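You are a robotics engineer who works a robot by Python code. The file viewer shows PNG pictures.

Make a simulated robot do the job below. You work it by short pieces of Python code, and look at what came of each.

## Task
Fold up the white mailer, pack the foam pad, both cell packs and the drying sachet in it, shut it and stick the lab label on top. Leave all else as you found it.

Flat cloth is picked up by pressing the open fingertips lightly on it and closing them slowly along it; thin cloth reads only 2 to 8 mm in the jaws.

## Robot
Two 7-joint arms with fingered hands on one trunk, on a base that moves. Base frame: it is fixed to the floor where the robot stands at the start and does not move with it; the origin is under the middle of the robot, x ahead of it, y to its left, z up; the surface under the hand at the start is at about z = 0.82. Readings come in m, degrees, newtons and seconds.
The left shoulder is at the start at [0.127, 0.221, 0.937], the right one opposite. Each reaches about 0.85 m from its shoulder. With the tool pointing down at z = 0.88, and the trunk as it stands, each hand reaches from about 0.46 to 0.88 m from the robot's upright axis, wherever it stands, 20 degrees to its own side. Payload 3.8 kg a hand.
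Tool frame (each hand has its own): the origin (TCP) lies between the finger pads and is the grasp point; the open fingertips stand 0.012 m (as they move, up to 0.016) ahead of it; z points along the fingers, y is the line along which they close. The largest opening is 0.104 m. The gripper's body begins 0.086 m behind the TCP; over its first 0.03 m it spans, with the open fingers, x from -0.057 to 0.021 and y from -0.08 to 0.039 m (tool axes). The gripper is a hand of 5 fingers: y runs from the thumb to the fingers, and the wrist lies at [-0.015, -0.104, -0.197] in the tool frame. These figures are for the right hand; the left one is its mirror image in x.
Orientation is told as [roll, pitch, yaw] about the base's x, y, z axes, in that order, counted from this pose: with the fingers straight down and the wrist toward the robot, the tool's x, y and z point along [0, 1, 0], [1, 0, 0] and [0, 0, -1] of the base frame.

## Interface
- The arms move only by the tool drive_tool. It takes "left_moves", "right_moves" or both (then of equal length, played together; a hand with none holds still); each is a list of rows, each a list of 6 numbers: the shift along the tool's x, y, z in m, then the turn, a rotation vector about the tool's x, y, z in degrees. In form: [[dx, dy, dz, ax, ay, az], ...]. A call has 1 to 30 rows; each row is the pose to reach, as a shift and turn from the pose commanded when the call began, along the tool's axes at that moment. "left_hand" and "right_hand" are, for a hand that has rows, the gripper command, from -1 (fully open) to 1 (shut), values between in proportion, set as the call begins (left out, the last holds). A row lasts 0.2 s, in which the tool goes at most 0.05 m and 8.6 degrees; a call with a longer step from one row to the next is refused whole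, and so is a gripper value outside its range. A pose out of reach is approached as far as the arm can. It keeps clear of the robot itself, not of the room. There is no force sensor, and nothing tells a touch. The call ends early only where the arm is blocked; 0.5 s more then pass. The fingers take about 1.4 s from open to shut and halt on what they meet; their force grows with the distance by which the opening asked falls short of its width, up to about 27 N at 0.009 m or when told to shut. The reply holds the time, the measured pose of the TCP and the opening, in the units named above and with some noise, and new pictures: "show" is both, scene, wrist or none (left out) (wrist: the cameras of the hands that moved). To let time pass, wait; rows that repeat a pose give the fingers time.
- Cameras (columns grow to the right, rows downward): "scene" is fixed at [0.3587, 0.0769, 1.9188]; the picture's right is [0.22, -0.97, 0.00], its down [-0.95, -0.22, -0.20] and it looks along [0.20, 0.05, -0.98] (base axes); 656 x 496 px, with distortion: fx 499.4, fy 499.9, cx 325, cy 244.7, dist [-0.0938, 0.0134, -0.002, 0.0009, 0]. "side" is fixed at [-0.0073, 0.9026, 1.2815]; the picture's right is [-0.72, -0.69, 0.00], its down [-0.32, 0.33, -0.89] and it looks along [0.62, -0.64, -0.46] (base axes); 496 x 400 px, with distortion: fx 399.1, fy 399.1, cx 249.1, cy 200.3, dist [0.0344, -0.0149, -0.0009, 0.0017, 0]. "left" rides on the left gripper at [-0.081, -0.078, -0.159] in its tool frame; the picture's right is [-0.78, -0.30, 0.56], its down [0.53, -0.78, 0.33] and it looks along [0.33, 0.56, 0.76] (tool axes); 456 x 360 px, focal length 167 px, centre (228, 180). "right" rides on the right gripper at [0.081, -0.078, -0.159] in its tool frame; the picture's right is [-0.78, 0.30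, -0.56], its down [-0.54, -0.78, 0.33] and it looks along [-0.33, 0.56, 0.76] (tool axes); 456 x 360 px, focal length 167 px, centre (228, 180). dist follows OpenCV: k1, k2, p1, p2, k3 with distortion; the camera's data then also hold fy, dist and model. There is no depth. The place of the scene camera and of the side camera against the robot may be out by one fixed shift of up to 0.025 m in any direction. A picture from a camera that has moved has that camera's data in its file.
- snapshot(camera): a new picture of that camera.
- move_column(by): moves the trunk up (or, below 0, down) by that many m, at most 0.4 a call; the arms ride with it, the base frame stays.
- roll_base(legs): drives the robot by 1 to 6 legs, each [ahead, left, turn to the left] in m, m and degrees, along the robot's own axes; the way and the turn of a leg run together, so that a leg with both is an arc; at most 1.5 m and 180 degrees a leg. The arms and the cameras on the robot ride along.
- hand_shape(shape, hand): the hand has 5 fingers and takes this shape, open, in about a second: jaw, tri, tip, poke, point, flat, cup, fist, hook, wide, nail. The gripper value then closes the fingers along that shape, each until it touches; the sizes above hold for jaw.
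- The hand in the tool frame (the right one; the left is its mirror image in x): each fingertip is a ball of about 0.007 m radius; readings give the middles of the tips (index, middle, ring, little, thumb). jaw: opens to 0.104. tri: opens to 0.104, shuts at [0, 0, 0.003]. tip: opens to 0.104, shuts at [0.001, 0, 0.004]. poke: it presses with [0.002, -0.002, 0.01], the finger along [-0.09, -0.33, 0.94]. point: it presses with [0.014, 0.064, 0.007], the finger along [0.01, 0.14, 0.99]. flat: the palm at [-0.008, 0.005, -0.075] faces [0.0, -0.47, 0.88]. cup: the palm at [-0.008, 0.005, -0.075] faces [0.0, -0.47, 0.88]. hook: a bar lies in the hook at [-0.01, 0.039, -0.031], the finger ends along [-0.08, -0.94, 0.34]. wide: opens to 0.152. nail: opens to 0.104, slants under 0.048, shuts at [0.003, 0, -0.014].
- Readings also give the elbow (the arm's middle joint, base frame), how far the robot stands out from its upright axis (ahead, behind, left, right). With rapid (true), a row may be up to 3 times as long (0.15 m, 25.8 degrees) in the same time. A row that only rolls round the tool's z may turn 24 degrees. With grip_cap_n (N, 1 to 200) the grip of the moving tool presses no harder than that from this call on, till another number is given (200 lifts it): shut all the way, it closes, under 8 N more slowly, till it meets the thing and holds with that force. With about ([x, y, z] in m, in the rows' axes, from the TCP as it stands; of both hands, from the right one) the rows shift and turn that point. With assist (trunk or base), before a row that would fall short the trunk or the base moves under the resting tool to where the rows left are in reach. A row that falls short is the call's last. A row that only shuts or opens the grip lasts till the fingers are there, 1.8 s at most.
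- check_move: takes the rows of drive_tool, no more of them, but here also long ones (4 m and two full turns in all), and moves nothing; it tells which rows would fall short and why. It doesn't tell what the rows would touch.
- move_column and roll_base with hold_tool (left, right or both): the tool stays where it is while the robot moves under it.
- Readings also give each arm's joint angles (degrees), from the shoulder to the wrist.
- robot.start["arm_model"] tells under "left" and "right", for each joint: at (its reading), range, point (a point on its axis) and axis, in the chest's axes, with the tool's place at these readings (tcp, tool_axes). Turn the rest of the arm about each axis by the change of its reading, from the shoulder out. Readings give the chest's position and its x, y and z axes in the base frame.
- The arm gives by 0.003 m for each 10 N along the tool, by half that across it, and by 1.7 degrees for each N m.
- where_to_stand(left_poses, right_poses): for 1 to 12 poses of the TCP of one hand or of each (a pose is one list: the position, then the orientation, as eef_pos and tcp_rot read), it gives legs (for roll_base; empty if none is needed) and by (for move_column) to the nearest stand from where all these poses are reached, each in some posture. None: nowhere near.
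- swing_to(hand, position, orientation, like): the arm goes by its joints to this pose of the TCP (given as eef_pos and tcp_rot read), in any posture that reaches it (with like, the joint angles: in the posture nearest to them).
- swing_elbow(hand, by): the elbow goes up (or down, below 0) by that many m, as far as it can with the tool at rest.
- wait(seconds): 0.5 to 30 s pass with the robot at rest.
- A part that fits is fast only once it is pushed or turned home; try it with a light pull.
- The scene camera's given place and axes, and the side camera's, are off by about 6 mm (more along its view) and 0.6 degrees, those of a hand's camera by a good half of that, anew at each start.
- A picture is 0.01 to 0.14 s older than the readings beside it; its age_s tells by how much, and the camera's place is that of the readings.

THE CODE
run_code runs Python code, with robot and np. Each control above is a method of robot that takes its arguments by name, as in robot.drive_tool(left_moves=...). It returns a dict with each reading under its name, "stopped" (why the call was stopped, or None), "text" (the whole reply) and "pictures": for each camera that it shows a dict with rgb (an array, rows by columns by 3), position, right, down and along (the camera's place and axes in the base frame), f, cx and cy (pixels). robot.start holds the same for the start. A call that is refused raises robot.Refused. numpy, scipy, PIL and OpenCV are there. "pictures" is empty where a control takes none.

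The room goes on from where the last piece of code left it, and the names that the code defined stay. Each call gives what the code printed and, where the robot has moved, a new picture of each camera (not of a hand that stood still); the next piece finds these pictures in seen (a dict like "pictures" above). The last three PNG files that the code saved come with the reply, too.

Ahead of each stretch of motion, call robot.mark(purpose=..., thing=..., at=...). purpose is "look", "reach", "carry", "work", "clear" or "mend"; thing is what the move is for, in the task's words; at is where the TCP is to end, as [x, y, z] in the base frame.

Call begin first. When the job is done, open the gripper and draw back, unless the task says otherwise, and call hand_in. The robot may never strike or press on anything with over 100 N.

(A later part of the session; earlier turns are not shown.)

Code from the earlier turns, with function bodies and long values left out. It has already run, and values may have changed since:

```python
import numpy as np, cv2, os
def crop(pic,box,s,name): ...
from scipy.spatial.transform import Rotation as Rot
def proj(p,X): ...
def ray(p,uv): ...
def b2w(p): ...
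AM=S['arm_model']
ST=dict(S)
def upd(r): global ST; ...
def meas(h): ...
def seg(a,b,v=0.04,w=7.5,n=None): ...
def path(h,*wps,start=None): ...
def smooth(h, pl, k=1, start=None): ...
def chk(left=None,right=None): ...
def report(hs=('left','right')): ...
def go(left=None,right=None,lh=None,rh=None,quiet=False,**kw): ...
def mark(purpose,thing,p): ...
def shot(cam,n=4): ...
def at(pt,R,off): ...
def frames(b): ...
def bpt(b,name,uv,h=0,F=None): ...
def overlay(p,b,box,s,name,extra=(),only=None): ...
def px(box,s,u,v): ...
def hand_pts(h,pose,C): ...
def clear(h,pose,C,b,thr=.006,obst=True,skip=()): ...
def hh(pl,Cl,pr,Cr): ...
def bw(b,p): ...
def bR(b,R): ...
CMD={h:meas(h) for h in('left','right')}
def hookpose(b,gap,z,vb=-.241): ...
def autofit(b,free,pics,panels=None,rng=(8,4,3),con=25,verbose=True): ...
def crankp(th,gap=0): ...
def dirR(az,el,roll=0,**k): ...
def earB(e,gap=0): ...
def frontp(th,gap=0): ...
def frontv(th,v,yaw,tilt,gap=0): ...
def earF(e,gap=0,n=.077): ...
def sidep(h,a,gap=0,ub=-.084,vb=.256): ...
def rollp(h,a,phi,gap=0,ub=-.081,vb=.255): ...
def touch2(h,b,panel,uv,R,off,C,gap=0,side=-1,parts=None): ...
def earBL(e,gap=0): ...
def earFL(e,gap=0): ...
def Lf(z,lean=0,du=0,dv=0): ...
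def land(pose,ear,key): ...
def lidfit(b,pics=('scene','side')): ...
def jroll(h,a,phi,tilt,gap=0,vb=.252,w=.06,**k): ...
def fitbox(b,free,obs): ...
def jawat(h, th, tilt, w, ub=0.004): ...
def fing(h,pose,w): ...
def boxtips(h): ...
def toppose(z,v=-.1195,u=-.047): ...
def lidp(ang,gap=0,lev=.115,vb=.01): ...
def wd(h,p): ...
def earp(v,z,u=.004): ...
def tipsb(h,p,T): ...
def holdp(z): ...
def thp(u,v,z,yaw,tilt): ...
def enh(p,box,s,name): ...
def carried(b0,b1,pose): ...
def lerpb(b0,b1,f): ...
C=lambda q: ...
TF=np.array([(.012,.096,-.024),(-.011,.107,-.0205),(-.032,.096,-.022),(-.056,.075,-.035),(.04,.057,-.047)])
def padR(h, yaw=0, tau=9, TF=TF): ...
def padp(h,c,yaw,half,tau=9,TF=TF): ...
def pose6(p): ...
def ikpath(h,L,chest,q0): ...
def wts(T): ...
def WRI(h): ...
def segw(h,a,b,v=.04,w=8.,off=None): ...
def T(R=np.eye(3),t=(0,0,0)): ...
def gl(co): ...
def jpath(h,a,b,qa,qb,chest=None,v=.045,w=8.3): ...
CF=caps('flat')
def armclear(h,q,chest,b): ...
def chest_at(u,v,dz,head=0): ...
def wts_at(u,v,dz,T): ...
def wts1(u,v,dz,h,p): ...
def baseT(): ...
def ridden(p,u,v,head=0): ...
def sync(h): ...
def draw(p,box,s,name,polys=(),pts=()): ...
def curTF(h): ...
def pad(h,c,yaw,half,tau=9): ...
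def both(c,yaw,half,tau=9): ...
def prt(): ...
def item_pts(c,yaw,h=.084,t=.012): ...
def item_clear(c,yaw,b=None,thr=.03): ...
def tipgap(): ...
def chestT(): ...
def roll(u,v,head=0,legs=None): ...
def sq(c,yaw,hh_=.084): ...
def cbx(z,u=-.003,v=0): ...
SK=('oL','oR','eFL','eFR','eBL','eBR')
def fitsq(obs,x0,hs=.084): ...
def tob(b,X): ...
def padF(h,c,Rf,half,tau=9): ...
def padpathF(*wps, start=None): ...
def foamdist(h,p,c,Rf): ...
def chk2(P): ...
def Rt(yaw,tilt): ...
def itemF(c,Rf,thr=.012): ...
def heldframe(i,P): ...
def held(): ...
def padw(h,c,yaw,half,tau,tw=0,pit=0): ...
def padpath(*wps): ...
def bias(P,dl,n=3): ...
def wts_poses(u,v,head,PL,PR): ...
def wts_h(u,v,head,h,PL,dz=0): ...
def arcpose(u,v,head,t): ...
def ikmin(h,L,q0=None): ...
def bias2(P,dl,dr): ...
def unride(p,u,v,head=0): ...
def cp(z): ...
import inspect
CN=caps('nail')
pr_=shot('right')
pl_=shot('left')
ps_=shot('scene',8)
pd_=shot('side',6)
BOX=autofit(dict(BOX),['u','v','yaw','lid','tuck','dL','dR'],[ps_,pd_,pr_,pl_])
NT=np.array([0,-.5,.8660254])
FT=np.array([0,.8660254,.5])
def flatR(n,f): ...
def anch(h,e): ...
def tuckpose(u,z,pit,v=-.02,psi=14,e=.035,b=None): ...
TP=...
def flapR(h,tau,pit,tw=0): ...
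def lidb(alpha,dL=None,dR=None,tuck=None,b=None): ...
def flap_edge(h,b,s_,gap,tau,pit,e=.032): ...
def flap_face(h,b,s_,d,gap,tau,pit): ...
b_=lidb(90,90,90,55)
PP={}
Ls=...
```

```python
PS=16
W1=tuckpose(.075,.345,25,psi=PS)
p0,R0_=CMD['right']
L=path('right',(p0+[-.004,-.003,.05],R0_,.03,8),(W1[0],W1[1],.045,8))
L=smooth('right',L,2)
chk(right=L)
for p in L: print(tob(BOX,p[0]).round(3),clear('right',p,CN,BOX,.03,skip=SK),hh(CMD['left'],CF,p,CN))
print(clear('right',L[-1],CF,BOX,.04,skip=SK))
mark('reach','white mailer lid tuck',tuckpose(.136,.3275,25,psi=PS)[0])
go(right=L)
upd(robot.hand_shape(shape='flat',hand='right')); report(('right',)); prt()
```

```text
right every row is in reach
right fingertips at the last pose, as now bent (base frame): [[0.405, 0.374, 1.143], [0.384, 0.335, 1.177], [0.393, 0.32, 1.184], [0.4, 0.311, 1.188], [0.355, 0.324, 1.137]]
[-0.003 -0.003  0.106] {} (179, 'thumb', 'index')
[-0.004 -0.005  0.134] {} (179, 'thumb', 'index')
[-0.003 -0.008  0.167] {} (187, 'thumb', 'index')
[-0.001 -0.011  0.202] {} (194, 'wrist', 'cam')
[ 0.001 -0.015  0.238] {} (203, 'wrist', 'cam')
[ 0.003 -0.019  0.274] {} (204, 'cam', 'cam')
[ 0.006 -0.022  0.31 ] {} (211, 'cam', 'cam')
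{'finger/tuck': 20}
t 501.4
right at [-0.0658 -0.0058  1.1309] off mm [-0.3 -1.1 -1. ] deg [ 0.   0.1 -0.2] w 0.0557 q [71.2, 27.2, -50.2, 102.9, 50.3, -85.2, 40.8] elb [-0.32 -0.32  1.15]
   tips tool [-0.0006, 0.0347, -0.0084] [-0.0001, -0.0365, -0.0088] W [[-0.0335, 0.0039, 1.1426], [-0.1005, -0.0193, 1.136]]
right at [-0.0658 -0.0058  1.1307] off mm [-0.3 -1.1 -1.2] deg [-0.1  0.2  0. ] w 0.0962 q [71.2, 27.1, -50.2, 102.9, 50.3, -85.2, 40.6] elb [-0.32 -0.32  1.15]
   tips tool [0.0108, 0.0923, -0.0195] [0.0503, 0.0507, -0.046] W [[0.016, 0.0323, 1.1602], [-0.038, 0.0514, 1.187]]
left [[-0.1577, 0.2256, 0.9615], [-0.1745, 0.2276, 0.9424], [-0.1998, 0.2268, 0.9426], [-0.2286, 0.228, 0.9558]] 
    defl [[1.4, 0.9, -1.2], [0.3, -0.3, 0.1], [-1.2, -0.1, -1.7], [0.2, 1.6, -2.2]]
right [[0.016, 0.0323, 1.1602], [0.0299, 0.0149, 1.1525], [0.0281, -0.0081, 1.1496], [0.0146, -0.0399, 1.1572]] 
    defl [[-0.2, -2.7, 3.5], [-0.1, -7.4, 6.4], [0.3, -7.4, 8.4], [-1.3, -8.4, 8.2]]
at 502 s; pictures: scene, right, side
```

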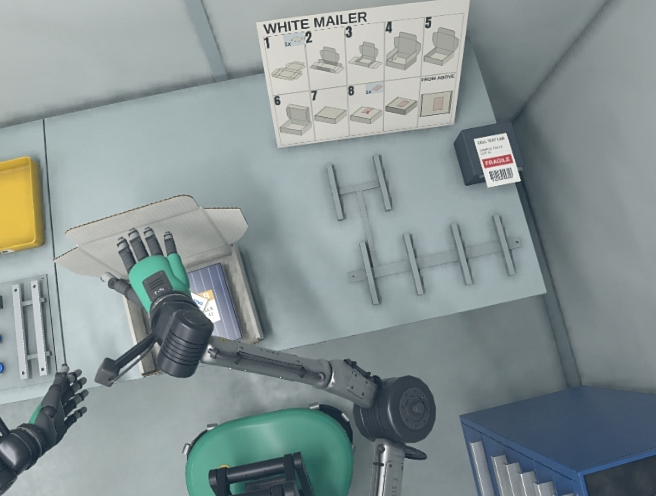

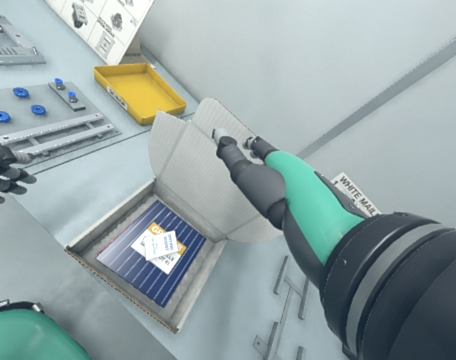

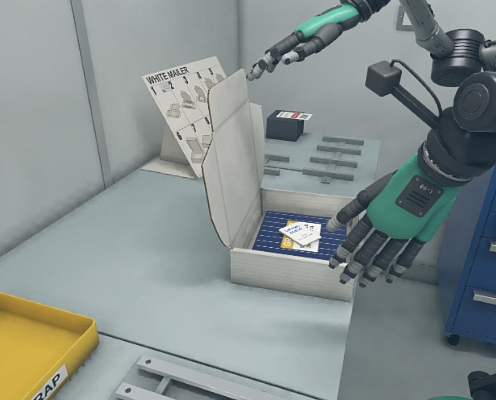

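```python
r=robot.snapshot(camera='side'); print([k for k in r.keys()]); upd(r); prt()
print(curTF('right'))
pd_=shot('side',6); pr_=shot('right',4); pl_=shot('left',4); ps_=shot('scene')
overlay(pd_,BOX,(190,20,340,150),7,'a.png'); overlay(pr_,BOX,(130,70,330,260),5,'b.png'); overlay(pl_,BOX,(0,0,456,360),2,'c.png')
```

```text
['stopped', 'text', 'taken', 'pictures']
left [[-0.1577, 0.2256, 0.9615], [-0.1745, 0.2276, 0.9424], [-0.1998, 0.2268, 0.9426], [-0.2286, 0.228, 0.9558]] 
    defl [[1.4, 0.9, -1.2], [0.3, -0.3, 0.1], [-1.2, -0.1, -1.7], [0.2, 1.6, -2.2]]
right [[0.016, 0.0323, 1.1602], [0.0299, 0.0149, 1.1525], [0.0281, -0.0081, 1.1496], [0.0146, -0.0399, 1.1572]] 
    defl [[-0.2, -2.7, 3.5], [-0.1, -7.4, 6.4], [0.3, -7.4, 8.4], [-1.3, -8.4, 8.2]]
[[ 0.0108  0.0923 -0.0195]
 [-0.0111  0.0988 -0.0136]
 [-0.0322  0.0891 -0.0141]
 [-0.0563  0.0666 -0.0268]
 [ 0.0503  0.0507 -0.046 ]]
at 502 s; pictures: a.png, b.png, c.png
```

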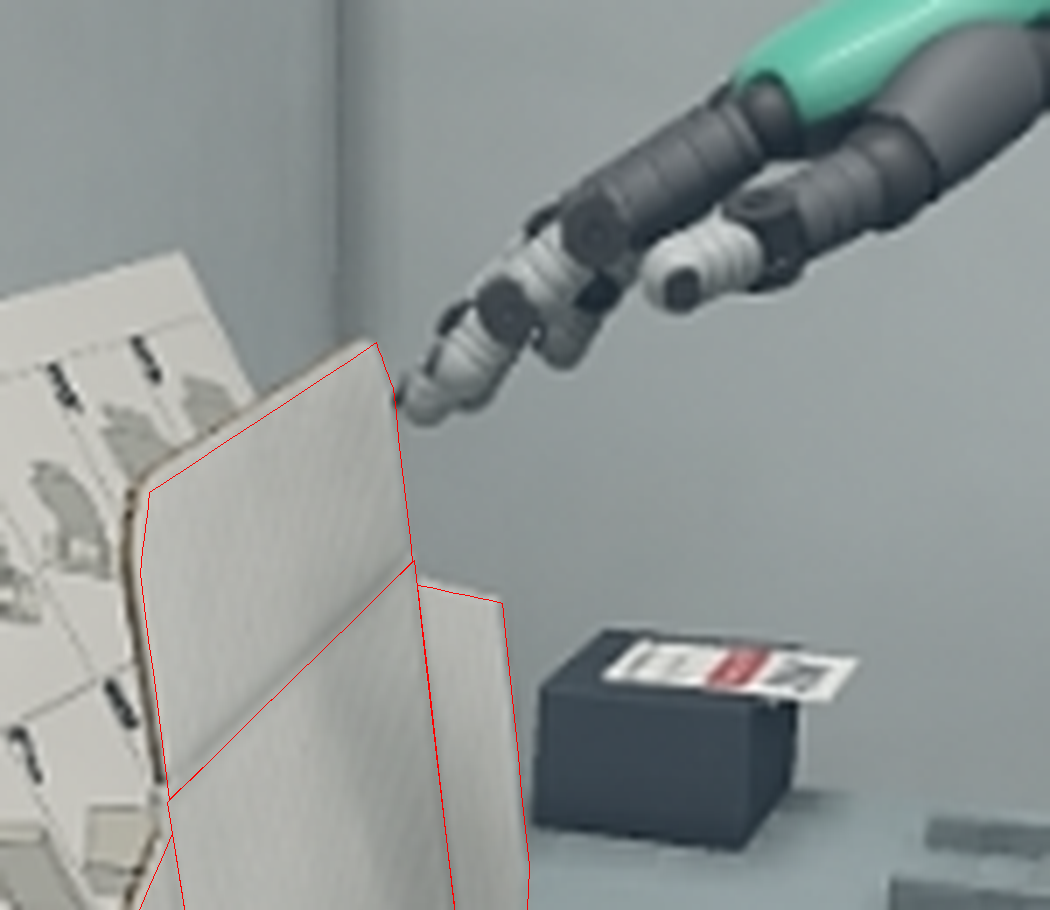

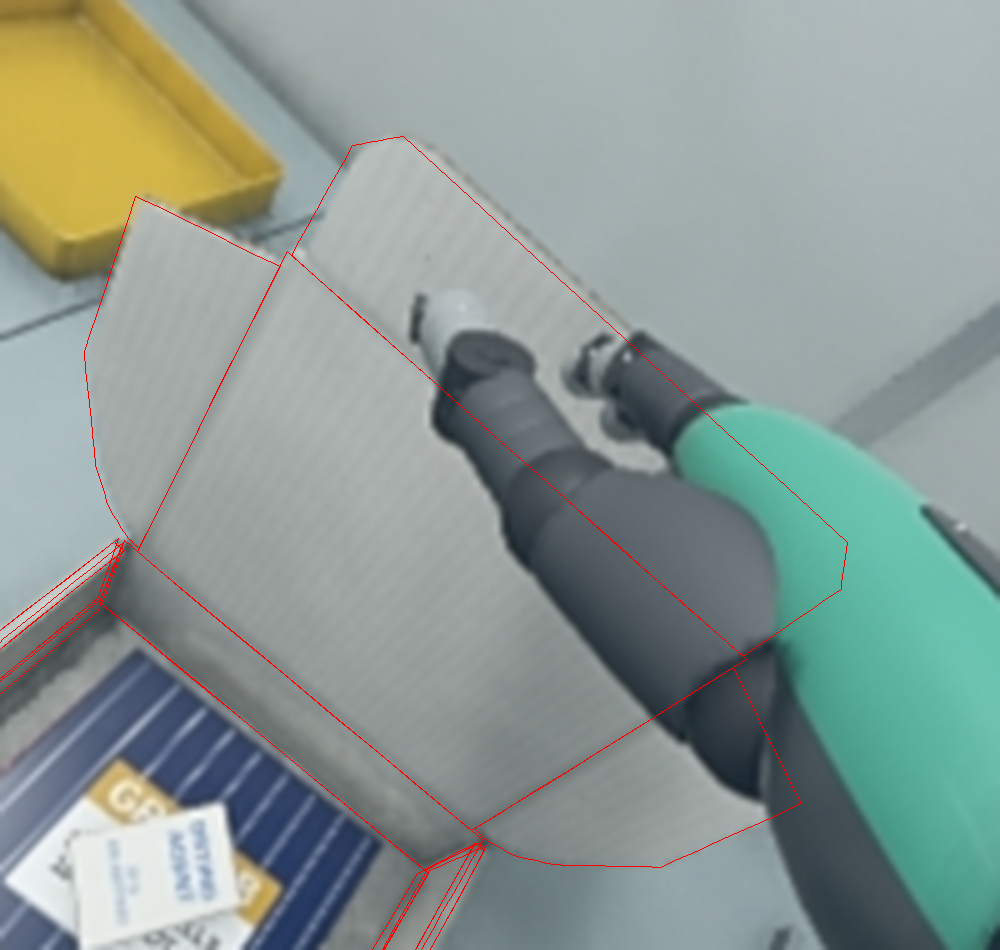

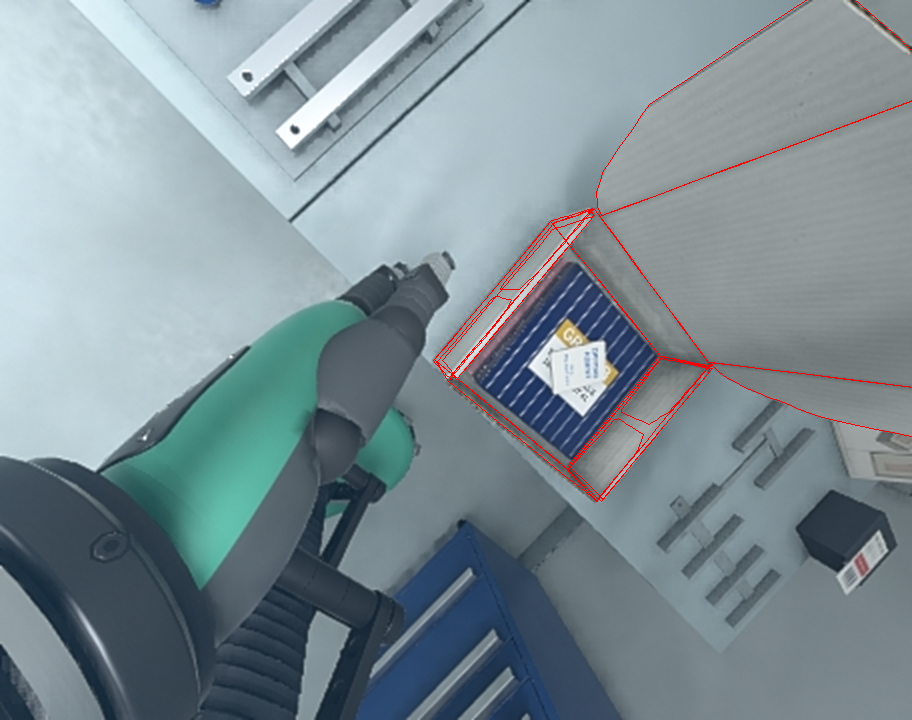

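```python
def nowTF(h,n=3):
    A=[]
    for _ in range(n):
        c=robot.check_move(**{h+'_moves':[[0,0,0,0,0,0]]}); k=[k for k in c if 'fingertips' in k][0]; A.append(b2w(np.array(c[k])))
    p,R=CMD[h]; return (np.mean(A,0)-p)@R*[(-1 if h=='left' else 1),1,1]
for h in('left','right'): print(h,((nowTF(h)-TF)*1000).round(1).tolist())
p,R=meas('right')
draw(pd_,(190,20,340,150),7,'a.png',pts=list(p+TF@R.T))
```

```text
left [[1.6, 1.6, -1.0], [-0.2, 0.2, -0.5], [-0.3, 0.9, -1.6], [0.0, 1.2, -2.6], [0.5, -0.8, 0.3]]
right [[0.4, -2.8, 3.3], [0.3, -7.6, 7.4], [0.7, -7.5, 6.5], [-0.5, -8.3, 6.8], [9.5, -5.3, 0.4]]
at 502 s; pictures: scene, side, a.png
```

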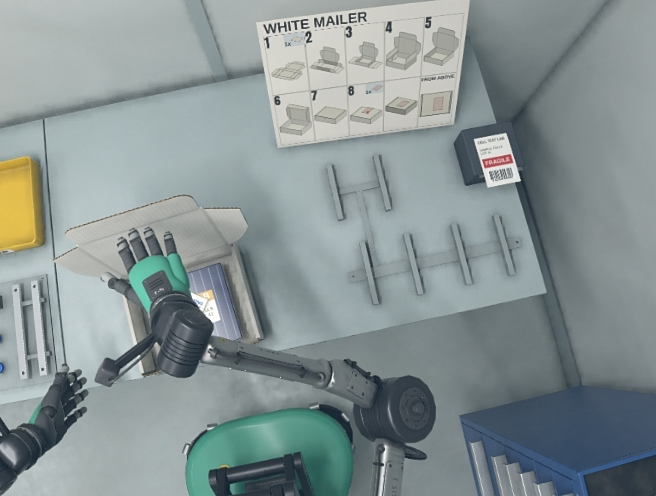

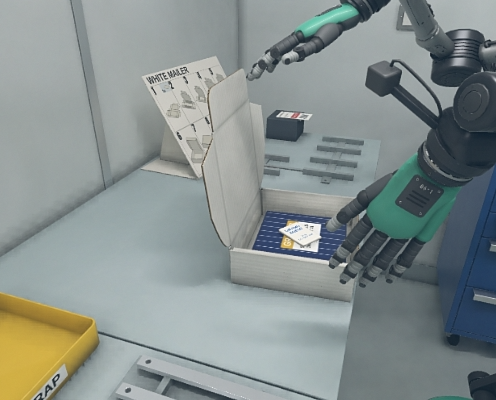

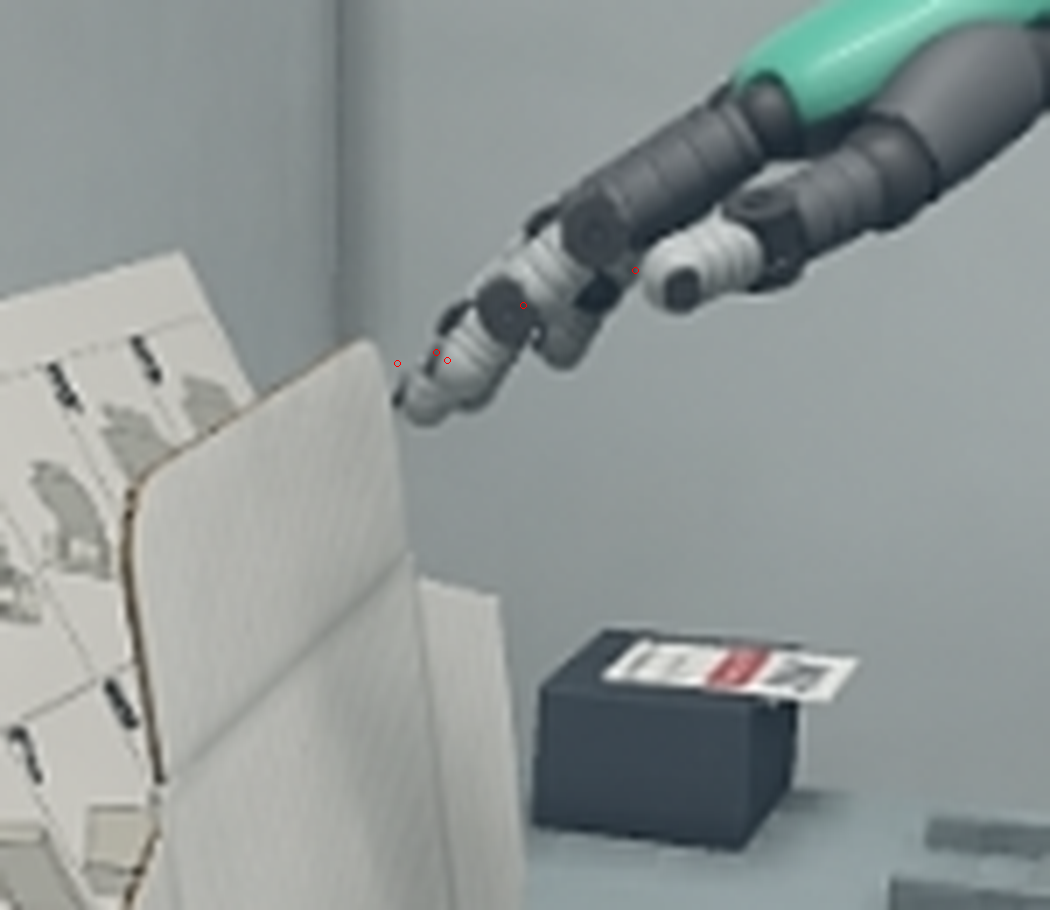

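```python
L=path('right',(*tuckpose(.088,.364,25,psi=PS),.024,8),(*tuckpose(.125,.364,25,psi=PS),.02,8),(*tuckpose(.139,.352,25,psi=PS),.02,8),(*tuckpose(.139,.340,25,psi=PS),.02,8))
chk(right=L)
go(right=L,rh=-1); prt()
pd_=shot('side',4); pr_=shot('right',4)
overlay(pd_,BOX,(190,20,340,150),7,'a.png'); overlay(pr_,BOX,(130,70,330,260),5,'b.png'); print(boxtips('right'))
```

```text
right every row is in reach
right fingertips at the last pose, as now bent (base frame): [[0.493, 0.452, 1.157], [0.513, 0.443, 1.149], [0.521, 0.421, 1.148], [0.522, 0.387, 1.155], [0.437, 0.447, 1.184]]
t 503.9
right at [-0.0021 -0.      1.1261] off mm [-0.2 -1.7 -0.8] deg [0.  0.1 0. ] w 0.0962 q [74.5, 20.6, -51.0, 86.0, 49.7, -79.4, 32.5] elb [-0.3  -0.29  1.16]
   tips tool [0.0115, 0.0965, -0.0236] [0.0413, 0.0556, -0.0475] W [[0.0832, 0.0395, 1.1604], [0.0333, 0.0501, 1.1834]]
left [[-0.1578, 0.2255, 0.9615], [-0.1746, 0.2275, 0.9424], [-0.1998, 0.2267, 0.9426], [-0.2286, 0.2279, 0.9558]] 
    defl [[1.4, 0.9, -1.2], [0.3, -0.3, 0.1], [-1.2, -0.1, -1.7], [0.2, 1.6, -2.2]]
right [[0.0832, 0.0395, 1.1604], [0.0993, 0.0219, 1.1539], [0.0999, -0.0015, 1.1563], [0.0865, -0.0315, 1.1622]] 
    defl [[0.5, 1.5, -0.6], [-0.2, -1.1, 1.1], [-0.4, 1.6, -2.1], [-0.5, 1.1, -0.5]]
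[[ 0.158   0.0068  0.3389]
 [ 0.1723 -0.0123  0.3324]
 [ 0.1706 -0.0356  0.3348]
 [ 0.1543 -0.0641  0.3407]
 [ 0.1095  0.0224  0.3619]]
at 504 s; pictures: scene, right, side, a.png, b.png
```

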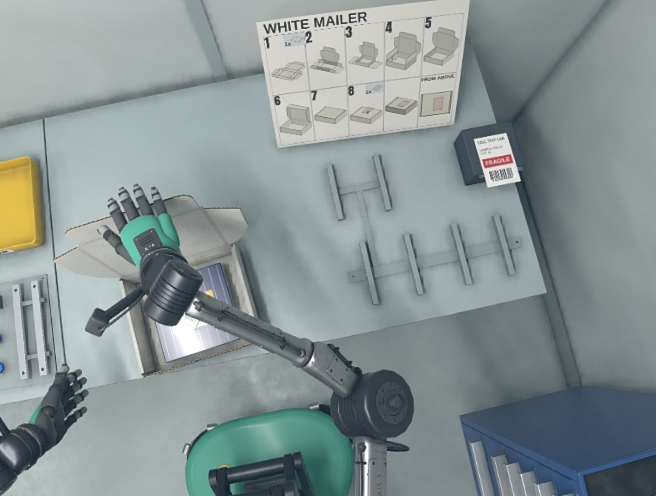

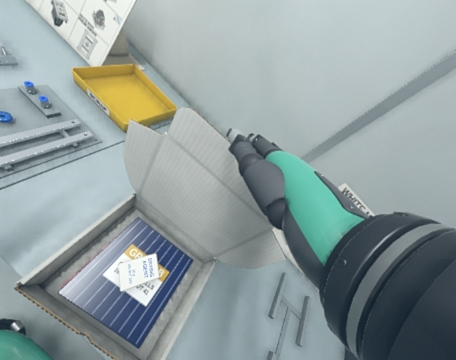

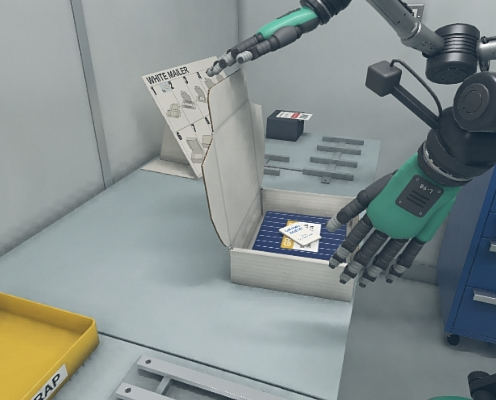

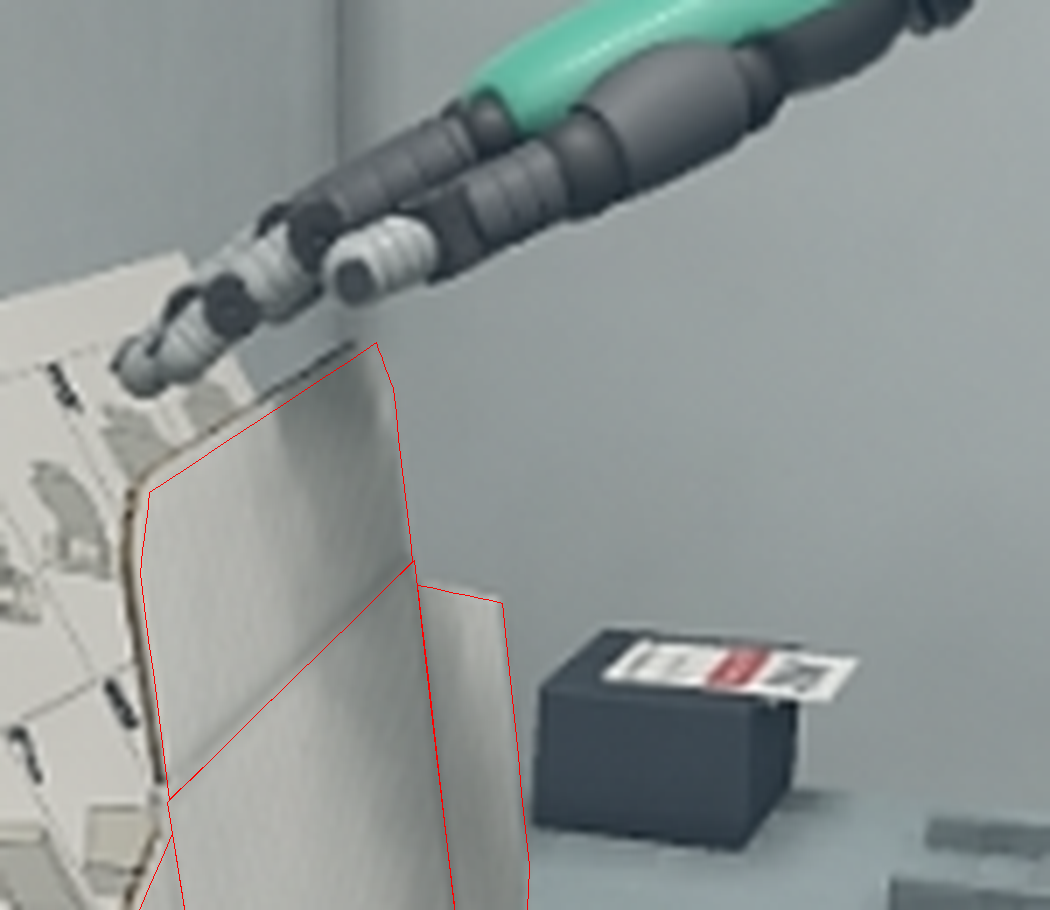

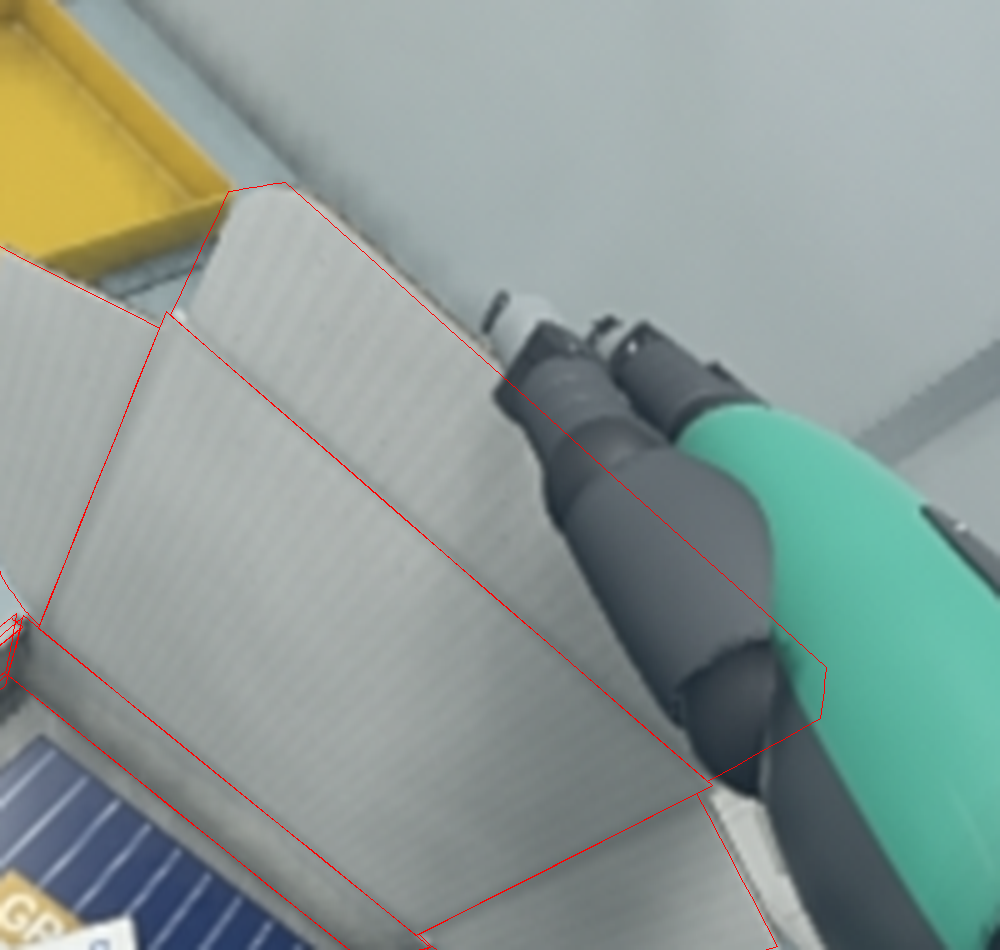

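```python
p,R=meas('right'); bxs=(190,20,340,150)
def onplane(pic,uv,P0,n):
    v=ray(pic,uv)[0]; t=((P0-pic['position'])@n)/(v@n); return pic['position']+v*t
for nm,xy,x in(('mcp',(487,118),.021),('pip',(313,230),.02),('dip',(230,305),.019),('tip',(183,358),.0115),('midtip',(140,372),-.011),('under mid',(272,305),.0115),('under prox',(400,205),.0115)):
    X=onplane(pd_,px(bxs,7,*xy),p+R@[x,0,0],R[:,0]); t=R.T@(X-p); print(nm,t.round(4),'f',(t@FT).round(4),'n',(t@NT).round(4),tob(BOX,X).round(4))
print(curTF('right')[:2]@np.c_[FT,NT])
for v in(-.097,0,.097):
    print(v,(proj(pd_,bpt(BOX,'tuck',(.432,v)))[0]+.5-bxs[:2])*7)
```

```text
mcp [ 0.021   0.0304 -0.0841] f -0.0157 n -0.0881 [ 0.0877 -0.0082  0.3932]
pip [ 0.02    0.0677 -0.0564] f 0.0304 n -0.0827 [0.1259 0.0036 0.3694]
dip [ 0.019   0.0856 -0.0382] f 0.055 n -0.0758 [0.1446 0.0094 0.3531]
tip [ 0.0115  0.096  -0.025 ] f 0.0707 n -0.0696 [0.1575 0.0065 0.3402]
midtip [-0.011   0.1075 -0.0195] f 0.0834 n -0.0706 [ 0.1746 -0.0116  0.3332]
under mid [ 0.0115  0.076  -0.039 ] f 0.0463 n -0.0717 [ 1.372e-01 -2.000e-04  3.520e-01]
under prox [ 0.0115  0.0481 -0.0639] f 0.0097 n -0.0794 [ 0.1086 -0.0103  0.3738]
[[ 0.07177145 -0.0686882 ]
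 [ 0.08156927 -0.06891788]]
-0.097 [376.08503331 342.81953469]
0 [276.9666247  408.46239223]
0.097 [149.8074145  492.52754728]
at 504 s; pictures: none, as the robot has not moved
```

```python
def fn(x,f,n): return np.array([x,0,0])+f*FT+n*NT
CF2=[c for c in CF if c[3] in('wrist','cam','thenar','thumb')]
for x in(.008,-.016,-.042): CF2.append((np.array([x*.7-.004,-.04,-.112]),np.array([x,.022,-.082]),.014,'palm'))
for nm,x0,i,J in(('index',.012,0,((-.0157,-.088),(.030,-.0827),(.055,-.0758))),('middle',-.009,1,((-.012,-.089),(.037,-.084),(.064,-.077))),('ring',-.029,2,((-.0145,-.088),(.031,-.0827),(.056,-.0758))),('little',-.047,3,((-.021,-.087),(.014,-.081),(.033,-.075)))):
    t=TF[i]; P=[fn(x0+(t[0]-x0)*(f-J[0][0])/(t@FT-J[0][0]),f,n) for f,n in J]+[t]
    for a,b,r in zip(P[:-1],P[1:],(.009,.008,.007)): CF2.append((a,b,r,nm))
FING=['index','middle','ring','little']
def line_touch(h,R,P,dv,off,interf=0,C=None):
    # shift along the palm normal till the fingers touch the line (P,dv)
    C=C or CF2; n=R@NT; s=0.
    for _ in range(6):
        p=at(P+n*s,R,off); X,r,N=hand_pts(h,p,C); m=np.isin(N,FING); D=X[m]-(P+n*.008); D-=np.outer(D@dv,dv)
        D0=X[m]-P; D0-=np.outer(D0@dv,dv)
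        d=np.linalg.norm(D0,axis=1)-r[m]; s+=d.min()*.95
    return at(P+n*(s+interf),R,off),N[m][d.argmin()],s
def tuckpose2(u,z,pit,interf=0,v=-.02,psi=PS,f=.050):
    b=BOX; p=np.radians(pit); f0=np.array([np.cos(p),0,-np.sin(p)]); n=np.array([-np.sin(p),0,-np.cos(p)])
    ff=f0*np.cos(np.radians(psi))+np.array([0,1,0])*np.sin(np.radians(psi))
    return line_touch('right',bR(b,flatR(n,ff)),bw(b,np.array([u,v,z])),bR(b,np.eye(3))[:,1],fn(-.011,f,-.064),interf)
TP=[(.138,.335,20),(.136,.3285,16),(.12,.3295,11),(.102,.3295,5),(.085,.3285,-1),(.083,.324,-4),(.081,.317,-6),(.079,.305,-9)]
Ls=[]
for t in TP:
    p,nm,s=tuckpose2(*t); Ls.append(p); print(t,nm,round(s,4),tob(BOX,p[0]).round(4))
print(tob(BOX,CMD['right'][0]).round(4))
L=path('right',*[(p[0],p[1],.03,7) for p in Ls]); print(len(L)); chk(right=L); print(ikmin('right',L)[-1])
```

```text
(0.138, 0.335, 20) little 0.0012 [ 0.0677 -0.0232  0.2912]
(0.136, 0.3285, 16) little 0.0012 [ 0.0689 -0.0232  0.2799]
(0.12, 0.3295, 11) little 0.0012 [ 0.0574 -0.0232  0.2752]
(0.102, 0.3295, 5) little 0.0012 [ 0.0454 -0.0232  0.269 ]
(0.085, 0.3285, -1) little 0.0012 [ 0.0351 -0.0232  0.2624]
(0.083, 0.324, -4) little 0.0012 [ 0.0366 -0.0232  0.2554]
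(0.081, 0.317, -6) little 0.0012 [ 0.037  -0.0232  0.2468]
(0.079, 0.305, -9) little 0.0012 [ 0.0387 -0.0232  0.2326]
[ 0.0697 -0.0224  0.3054]
8
right every row is in reach
right fingertips at the last pose, as now bent (base frame): [[0.439, 0.421, 1.132], [0.463, 0.413, 1.135], [0.473, 0.391, 1.135], [0.472, 0.358, 1.132], [0.387, 0.408, 1.124]]
([48, 35, -57, 114, 2, -52, 53], array([-0.385, -0.362,  1.068]))
at 504 s; pictures: scene, side
```

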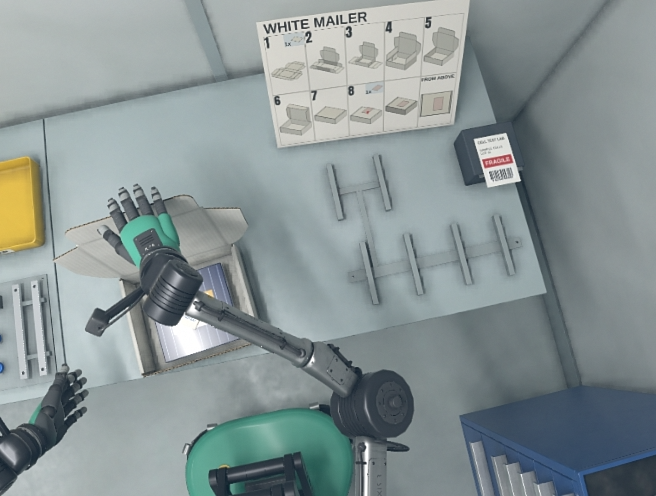

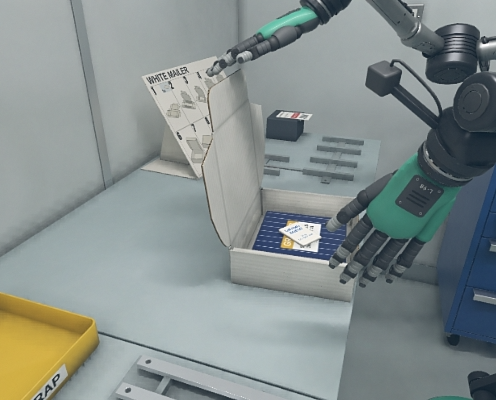

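```python
mark('work','white mailer lid tuck',tuckpose2(.072,.258,-18)[0][0])
go(right=L); prt()
pd_=shot('side',4); pr_=shot('right',4); ps_=shot('scene',4); pl_=shot('left',2)
crop(pd_,(190,20,340,170),6,'a.png'); crop(pr_,(60,40,330,300),3.5,'b.png'); print(boxtips('right'))
```

```text
t 506.0
right at [-0.0351 -0.0024  1.0685] off mm [-2.6 -0.1 14.4] deg [ 0.1 -2.5  0.3] w 0.0 q [48.4, 35.8, -56.0, 115.4, 0.6, -51.3, 52.9] elb [-0.39 -0.36  1.07]
   tips tool [0.0109, 0.0998, -0.0299] [0.0413, 0.0556, -0.0475] W [[0.0107, 0.0331, 1.1557], [-0.0419, 0.0438, 1.1383]]
left [[-0.1599, 0.2258, 0.9618], [-0.1766, 0.2279, 0.9426], [-0.2018, 0.2271, 0.9428], [-0.2307, 0.2283, 0.9559]] 
    defl [[1.4, 0.9, -1.2], [0.3, -0.3, 0.1], [-1.2, -0.1, -1.7], [0.2, 1.6, -2.2]]
right [[0.0107, 0.0331, 1.1557], [0.0295, 0.0171, 1.1552], [0.0285, -0.0076, 1.1559], [0.0143, -0.0378, 1.154]] 
    defl [[-0.1, 4.8, -6.9], [0.2, 1.1, -1.0], [-0.9, 2.8, -4.6], [-1.1, 3.8, -5.7]]
[[ 0.0853  0.0077  0.3342]
 [ 0.1024 -0.0101  0.3337]
 [ 0.099  -0.0346  0.3344]
 [ 0.0818 -0.0633  0.3325]
 [ 0.034   0.0236  0.3168]]
at 506 s; pictures: scene, right, side, a.png, b.png
```

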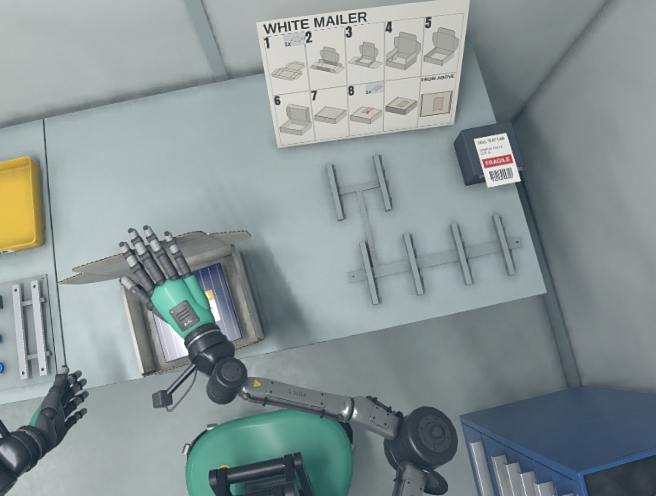

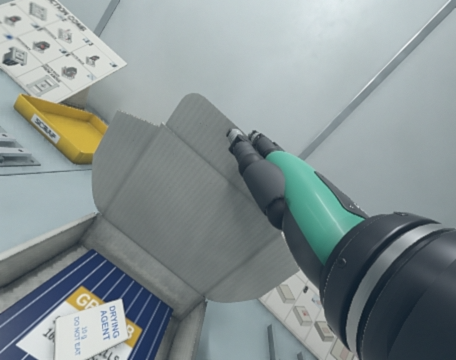

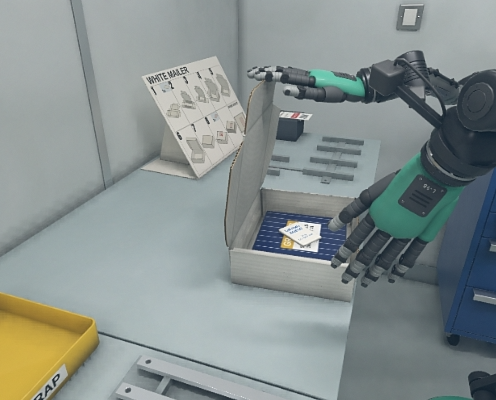

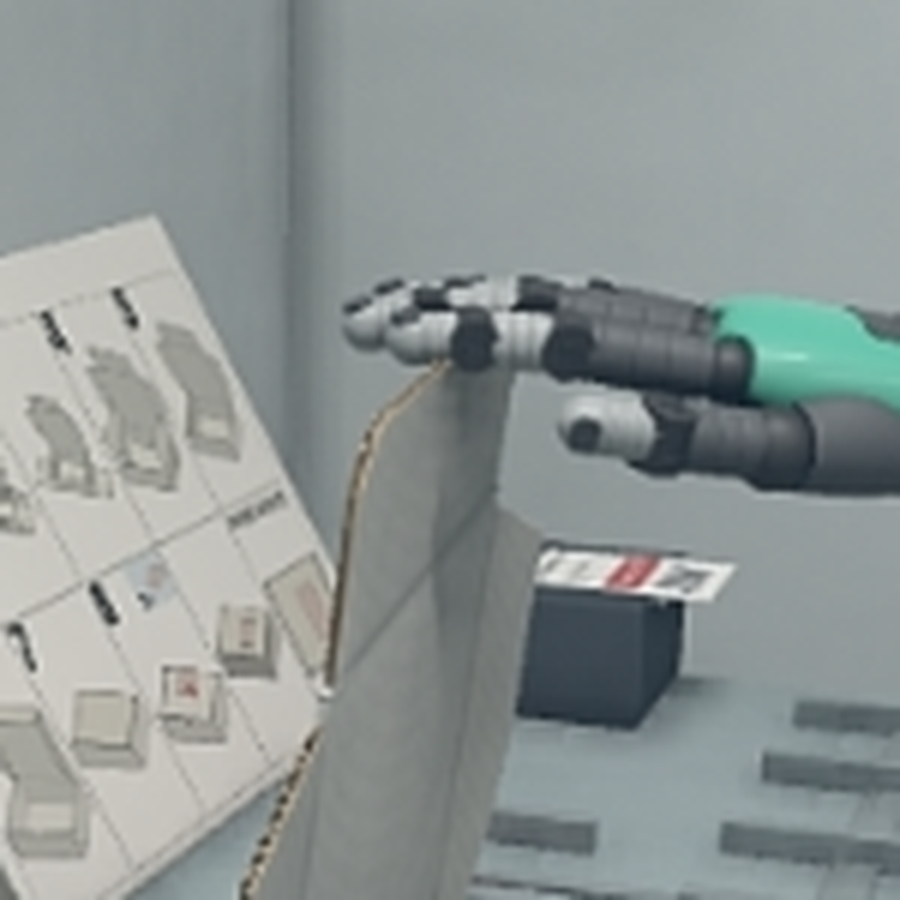

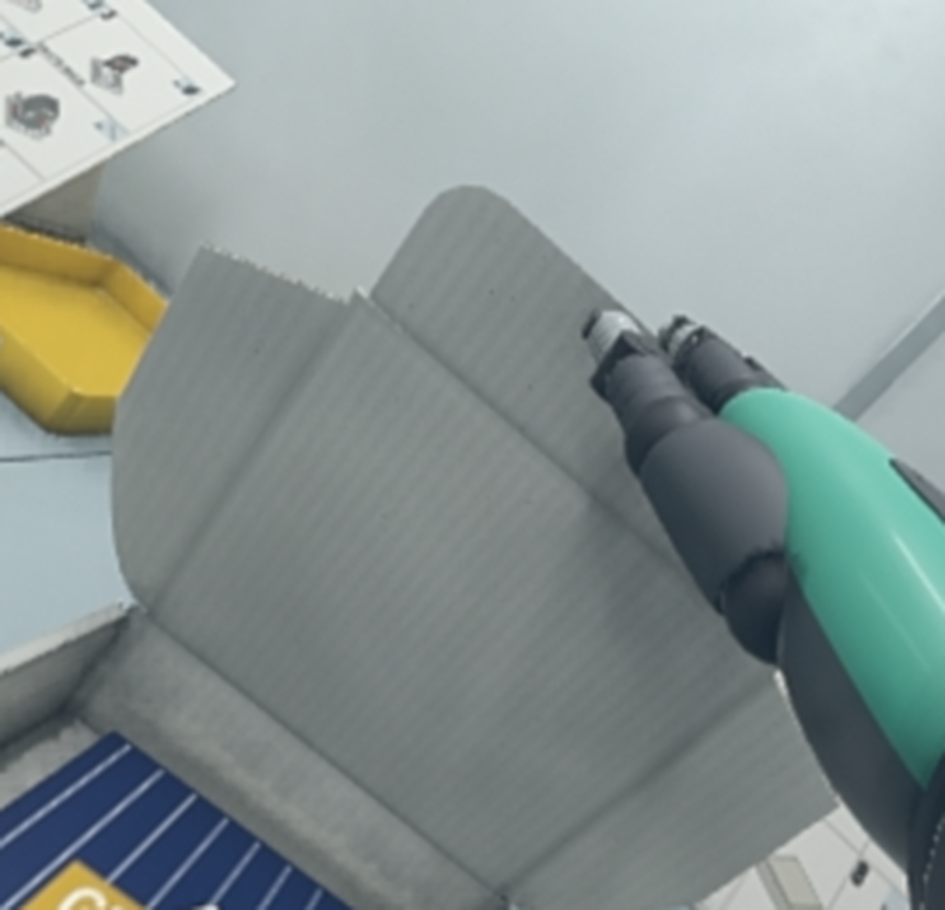

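```python
b1=dict(BOX,lid=9,tuck=3)
b1=autofit(b1,['lid','tuck','dL','dR'],[ps_,pd_,pr_,pl_],rng=(8,4,3))
overlay(pd_,b1,(190,50,340,300),4,'a.png'); overlay(pr_,b1,(60,40,330,330),3.5,'b.png'); overlay(ps_,b1,(40,200,290,390),4,'c.png')
print(ST['text'])
```

```text
{'lid': 4.0813, 'tuck': 19.9985, 'dL': 0.4308, 'dR': 29.5584} n [69, 95, 7, 51] med 0.75
time: 506.0
left_eef_pos: [0.1905, 0.4393, 1.0192]
left_tcp_rot: [-39.7, 50.7, 80.6]
left_width: 0.0961
left_shape: flat
left_fingertips: [[-0.0124, 0.0959, -0.0242], [0.0107, 0.1059, -0.0199], [0.0337, 0.0964, -0.0242], [0.0548, 0.0766, -0.0372], [-0.0415, 0.057, -0.0466]]
left_joint angles: [88.6, 82.0, -94.0, 135.4, -102.6, 53.5, -39.7]
left_elbow: [-0.2353, 0.6387, 1.2245]
right_eef_pos: [0.4069, 0.3657, 1.0685]
right_tcp_rot: [-4.4, -40.9, 49.4]
right_width: 0.0
right_shape: flat
right_fingertips: [[0.0109, 0.0998, -0.0299], [-0.0108, 0.1073, -0.021], [-0.0334, 0.0993, -0.0271], [-0.0561, 0.0788, -0.0407], [0.0413, 0.0556, -0.0475]]
right_joint angles: [48.4, 35.8, -56.0, 115.4, 0.6, -51.3, 52.9]
right_elbow: [0.2378, -0.1085, 1.0665]
right joints allow a turn about the tool's z of: [120.0, -50.0]
trunk travel left (down, up): [-0.307, 0.149]
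robot x, y, heading: [-0.1133, 0.1422, 24.7]
stands out: [0.641, 0.374, 0.573, 0.445]
chest position: [-0.1255, 0.1321, 1.2368]
chest axes: [[0.9068, 0.4176, -0.0578], [-0.4183, 0.9083, 0.0003], [0.0526, 0.0239, 0.9983]]
at 506 s; pictures: a.png, b.png, c.png
```

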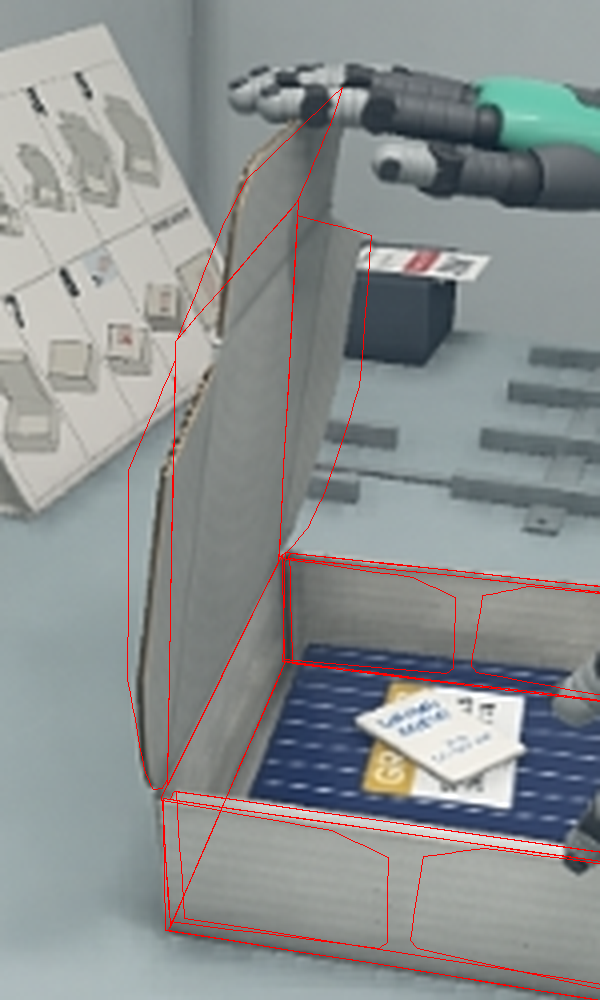

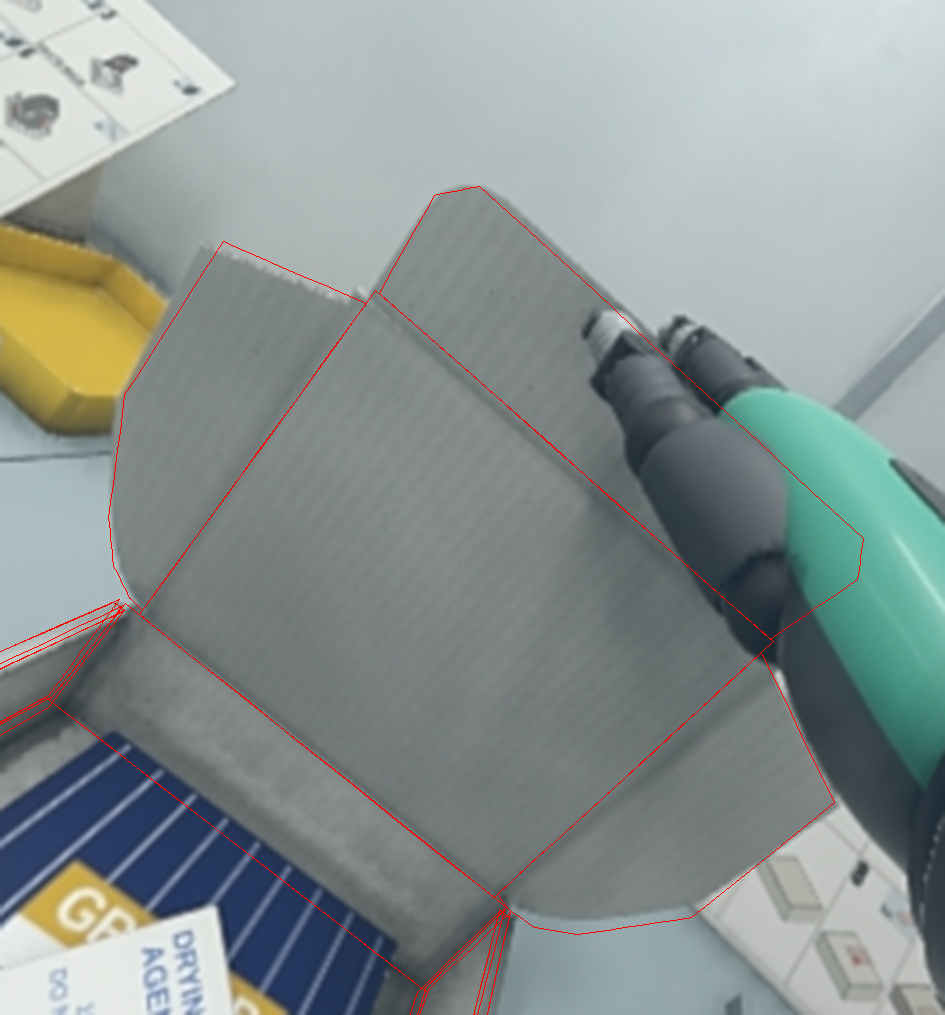

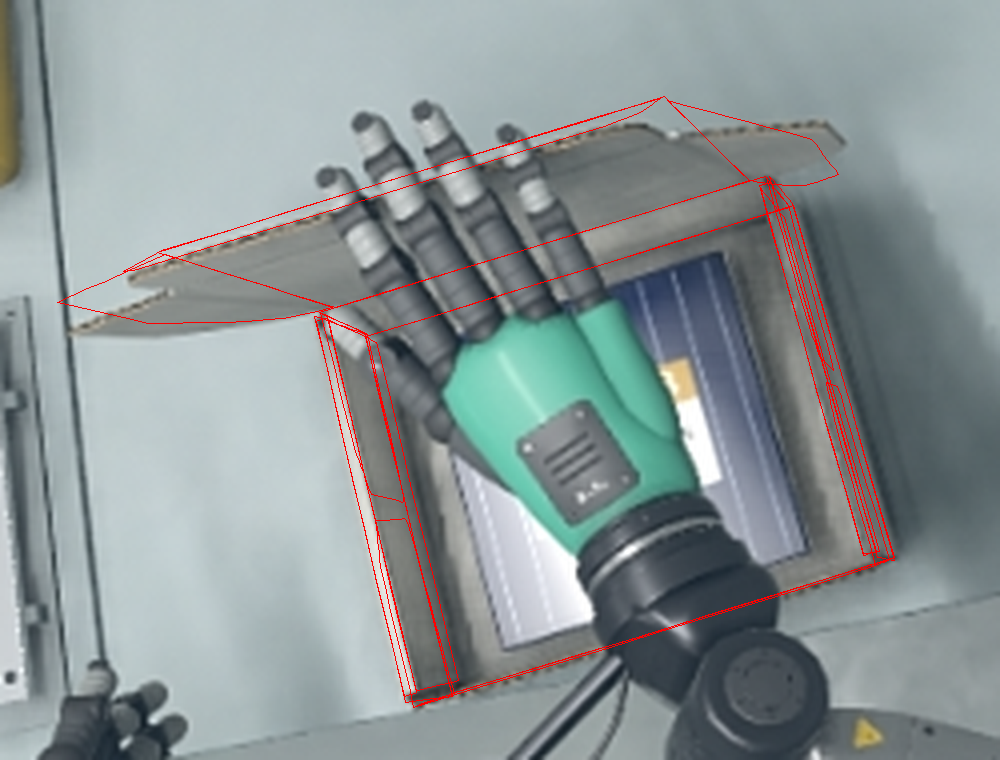

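```python
A=(190,50,340,300); Bx=(60,40,330,330); Cx=(40,200,290,390)
obs=[(pd_,'lid',(.37,.1138),px(A,4,216,345)),(pd_,'dL',(.3426,.1748),px(A,4,163,470)),
(pr_,'lid',(.37,.1138),px(Bx,3.5,360,290)),(pr_,'dL',(.3426,.1748),px(Bx,3.5,205,246)),(pr_,'dR',(.3426,-.1748),px(Bx,3.5,835,803)),
(ps_,'lid',(.37,.1138),px(Cx,4,172,292)),(ps_,'lid',(.37,-.1138),px(Cx,4,672,136)),(ps_,'dL',(.3426,.1748),px(Cx,4,70,333)),(ps_,'dR',(.3426,-.1748),px(Cx,4,828,124)),
(ps_,'tuck',(.432,-.097),px(Cx,4,635,126)),(ps_,'tuck',(.432,.097),px(Cx,4,152,270)),(pd_,'tuck',(.432,.097),px(A,4,250,160))]
b1=fitbox(dict(BOX,lid=9,tuck=0),['lid','tuck','dL','dR'],obs)
overlay(pd_,b1,A,4,'a.png'); overlay(pr_,b1,Bx,3.5,'b.png'); overlay(ps_,b1,Cx,4,'c.png')
print(tob(b1,bpt(b1,'tuck',(.432,0))))
```

```text
{'lid': 8.8212, 'tuck': 1.5095, 'dL': -1.677, 'dR': 9.2099} res [ 0.6  0.7 -0.3  1.5 -1.1 -1.1 -0.9 -2.7  1.2  0.5 -1.3 -0.8  0.6 -0.7
 -1.6 -1.2 -0.9 -0.5 -7.8  0.9 -3.4  0.7  0.8  2.8]
[ 7.29137673e-02 -4.53814186e-18  3.28538625e-01]
at 506 s; pictures: a.png, b.png, c.png
```

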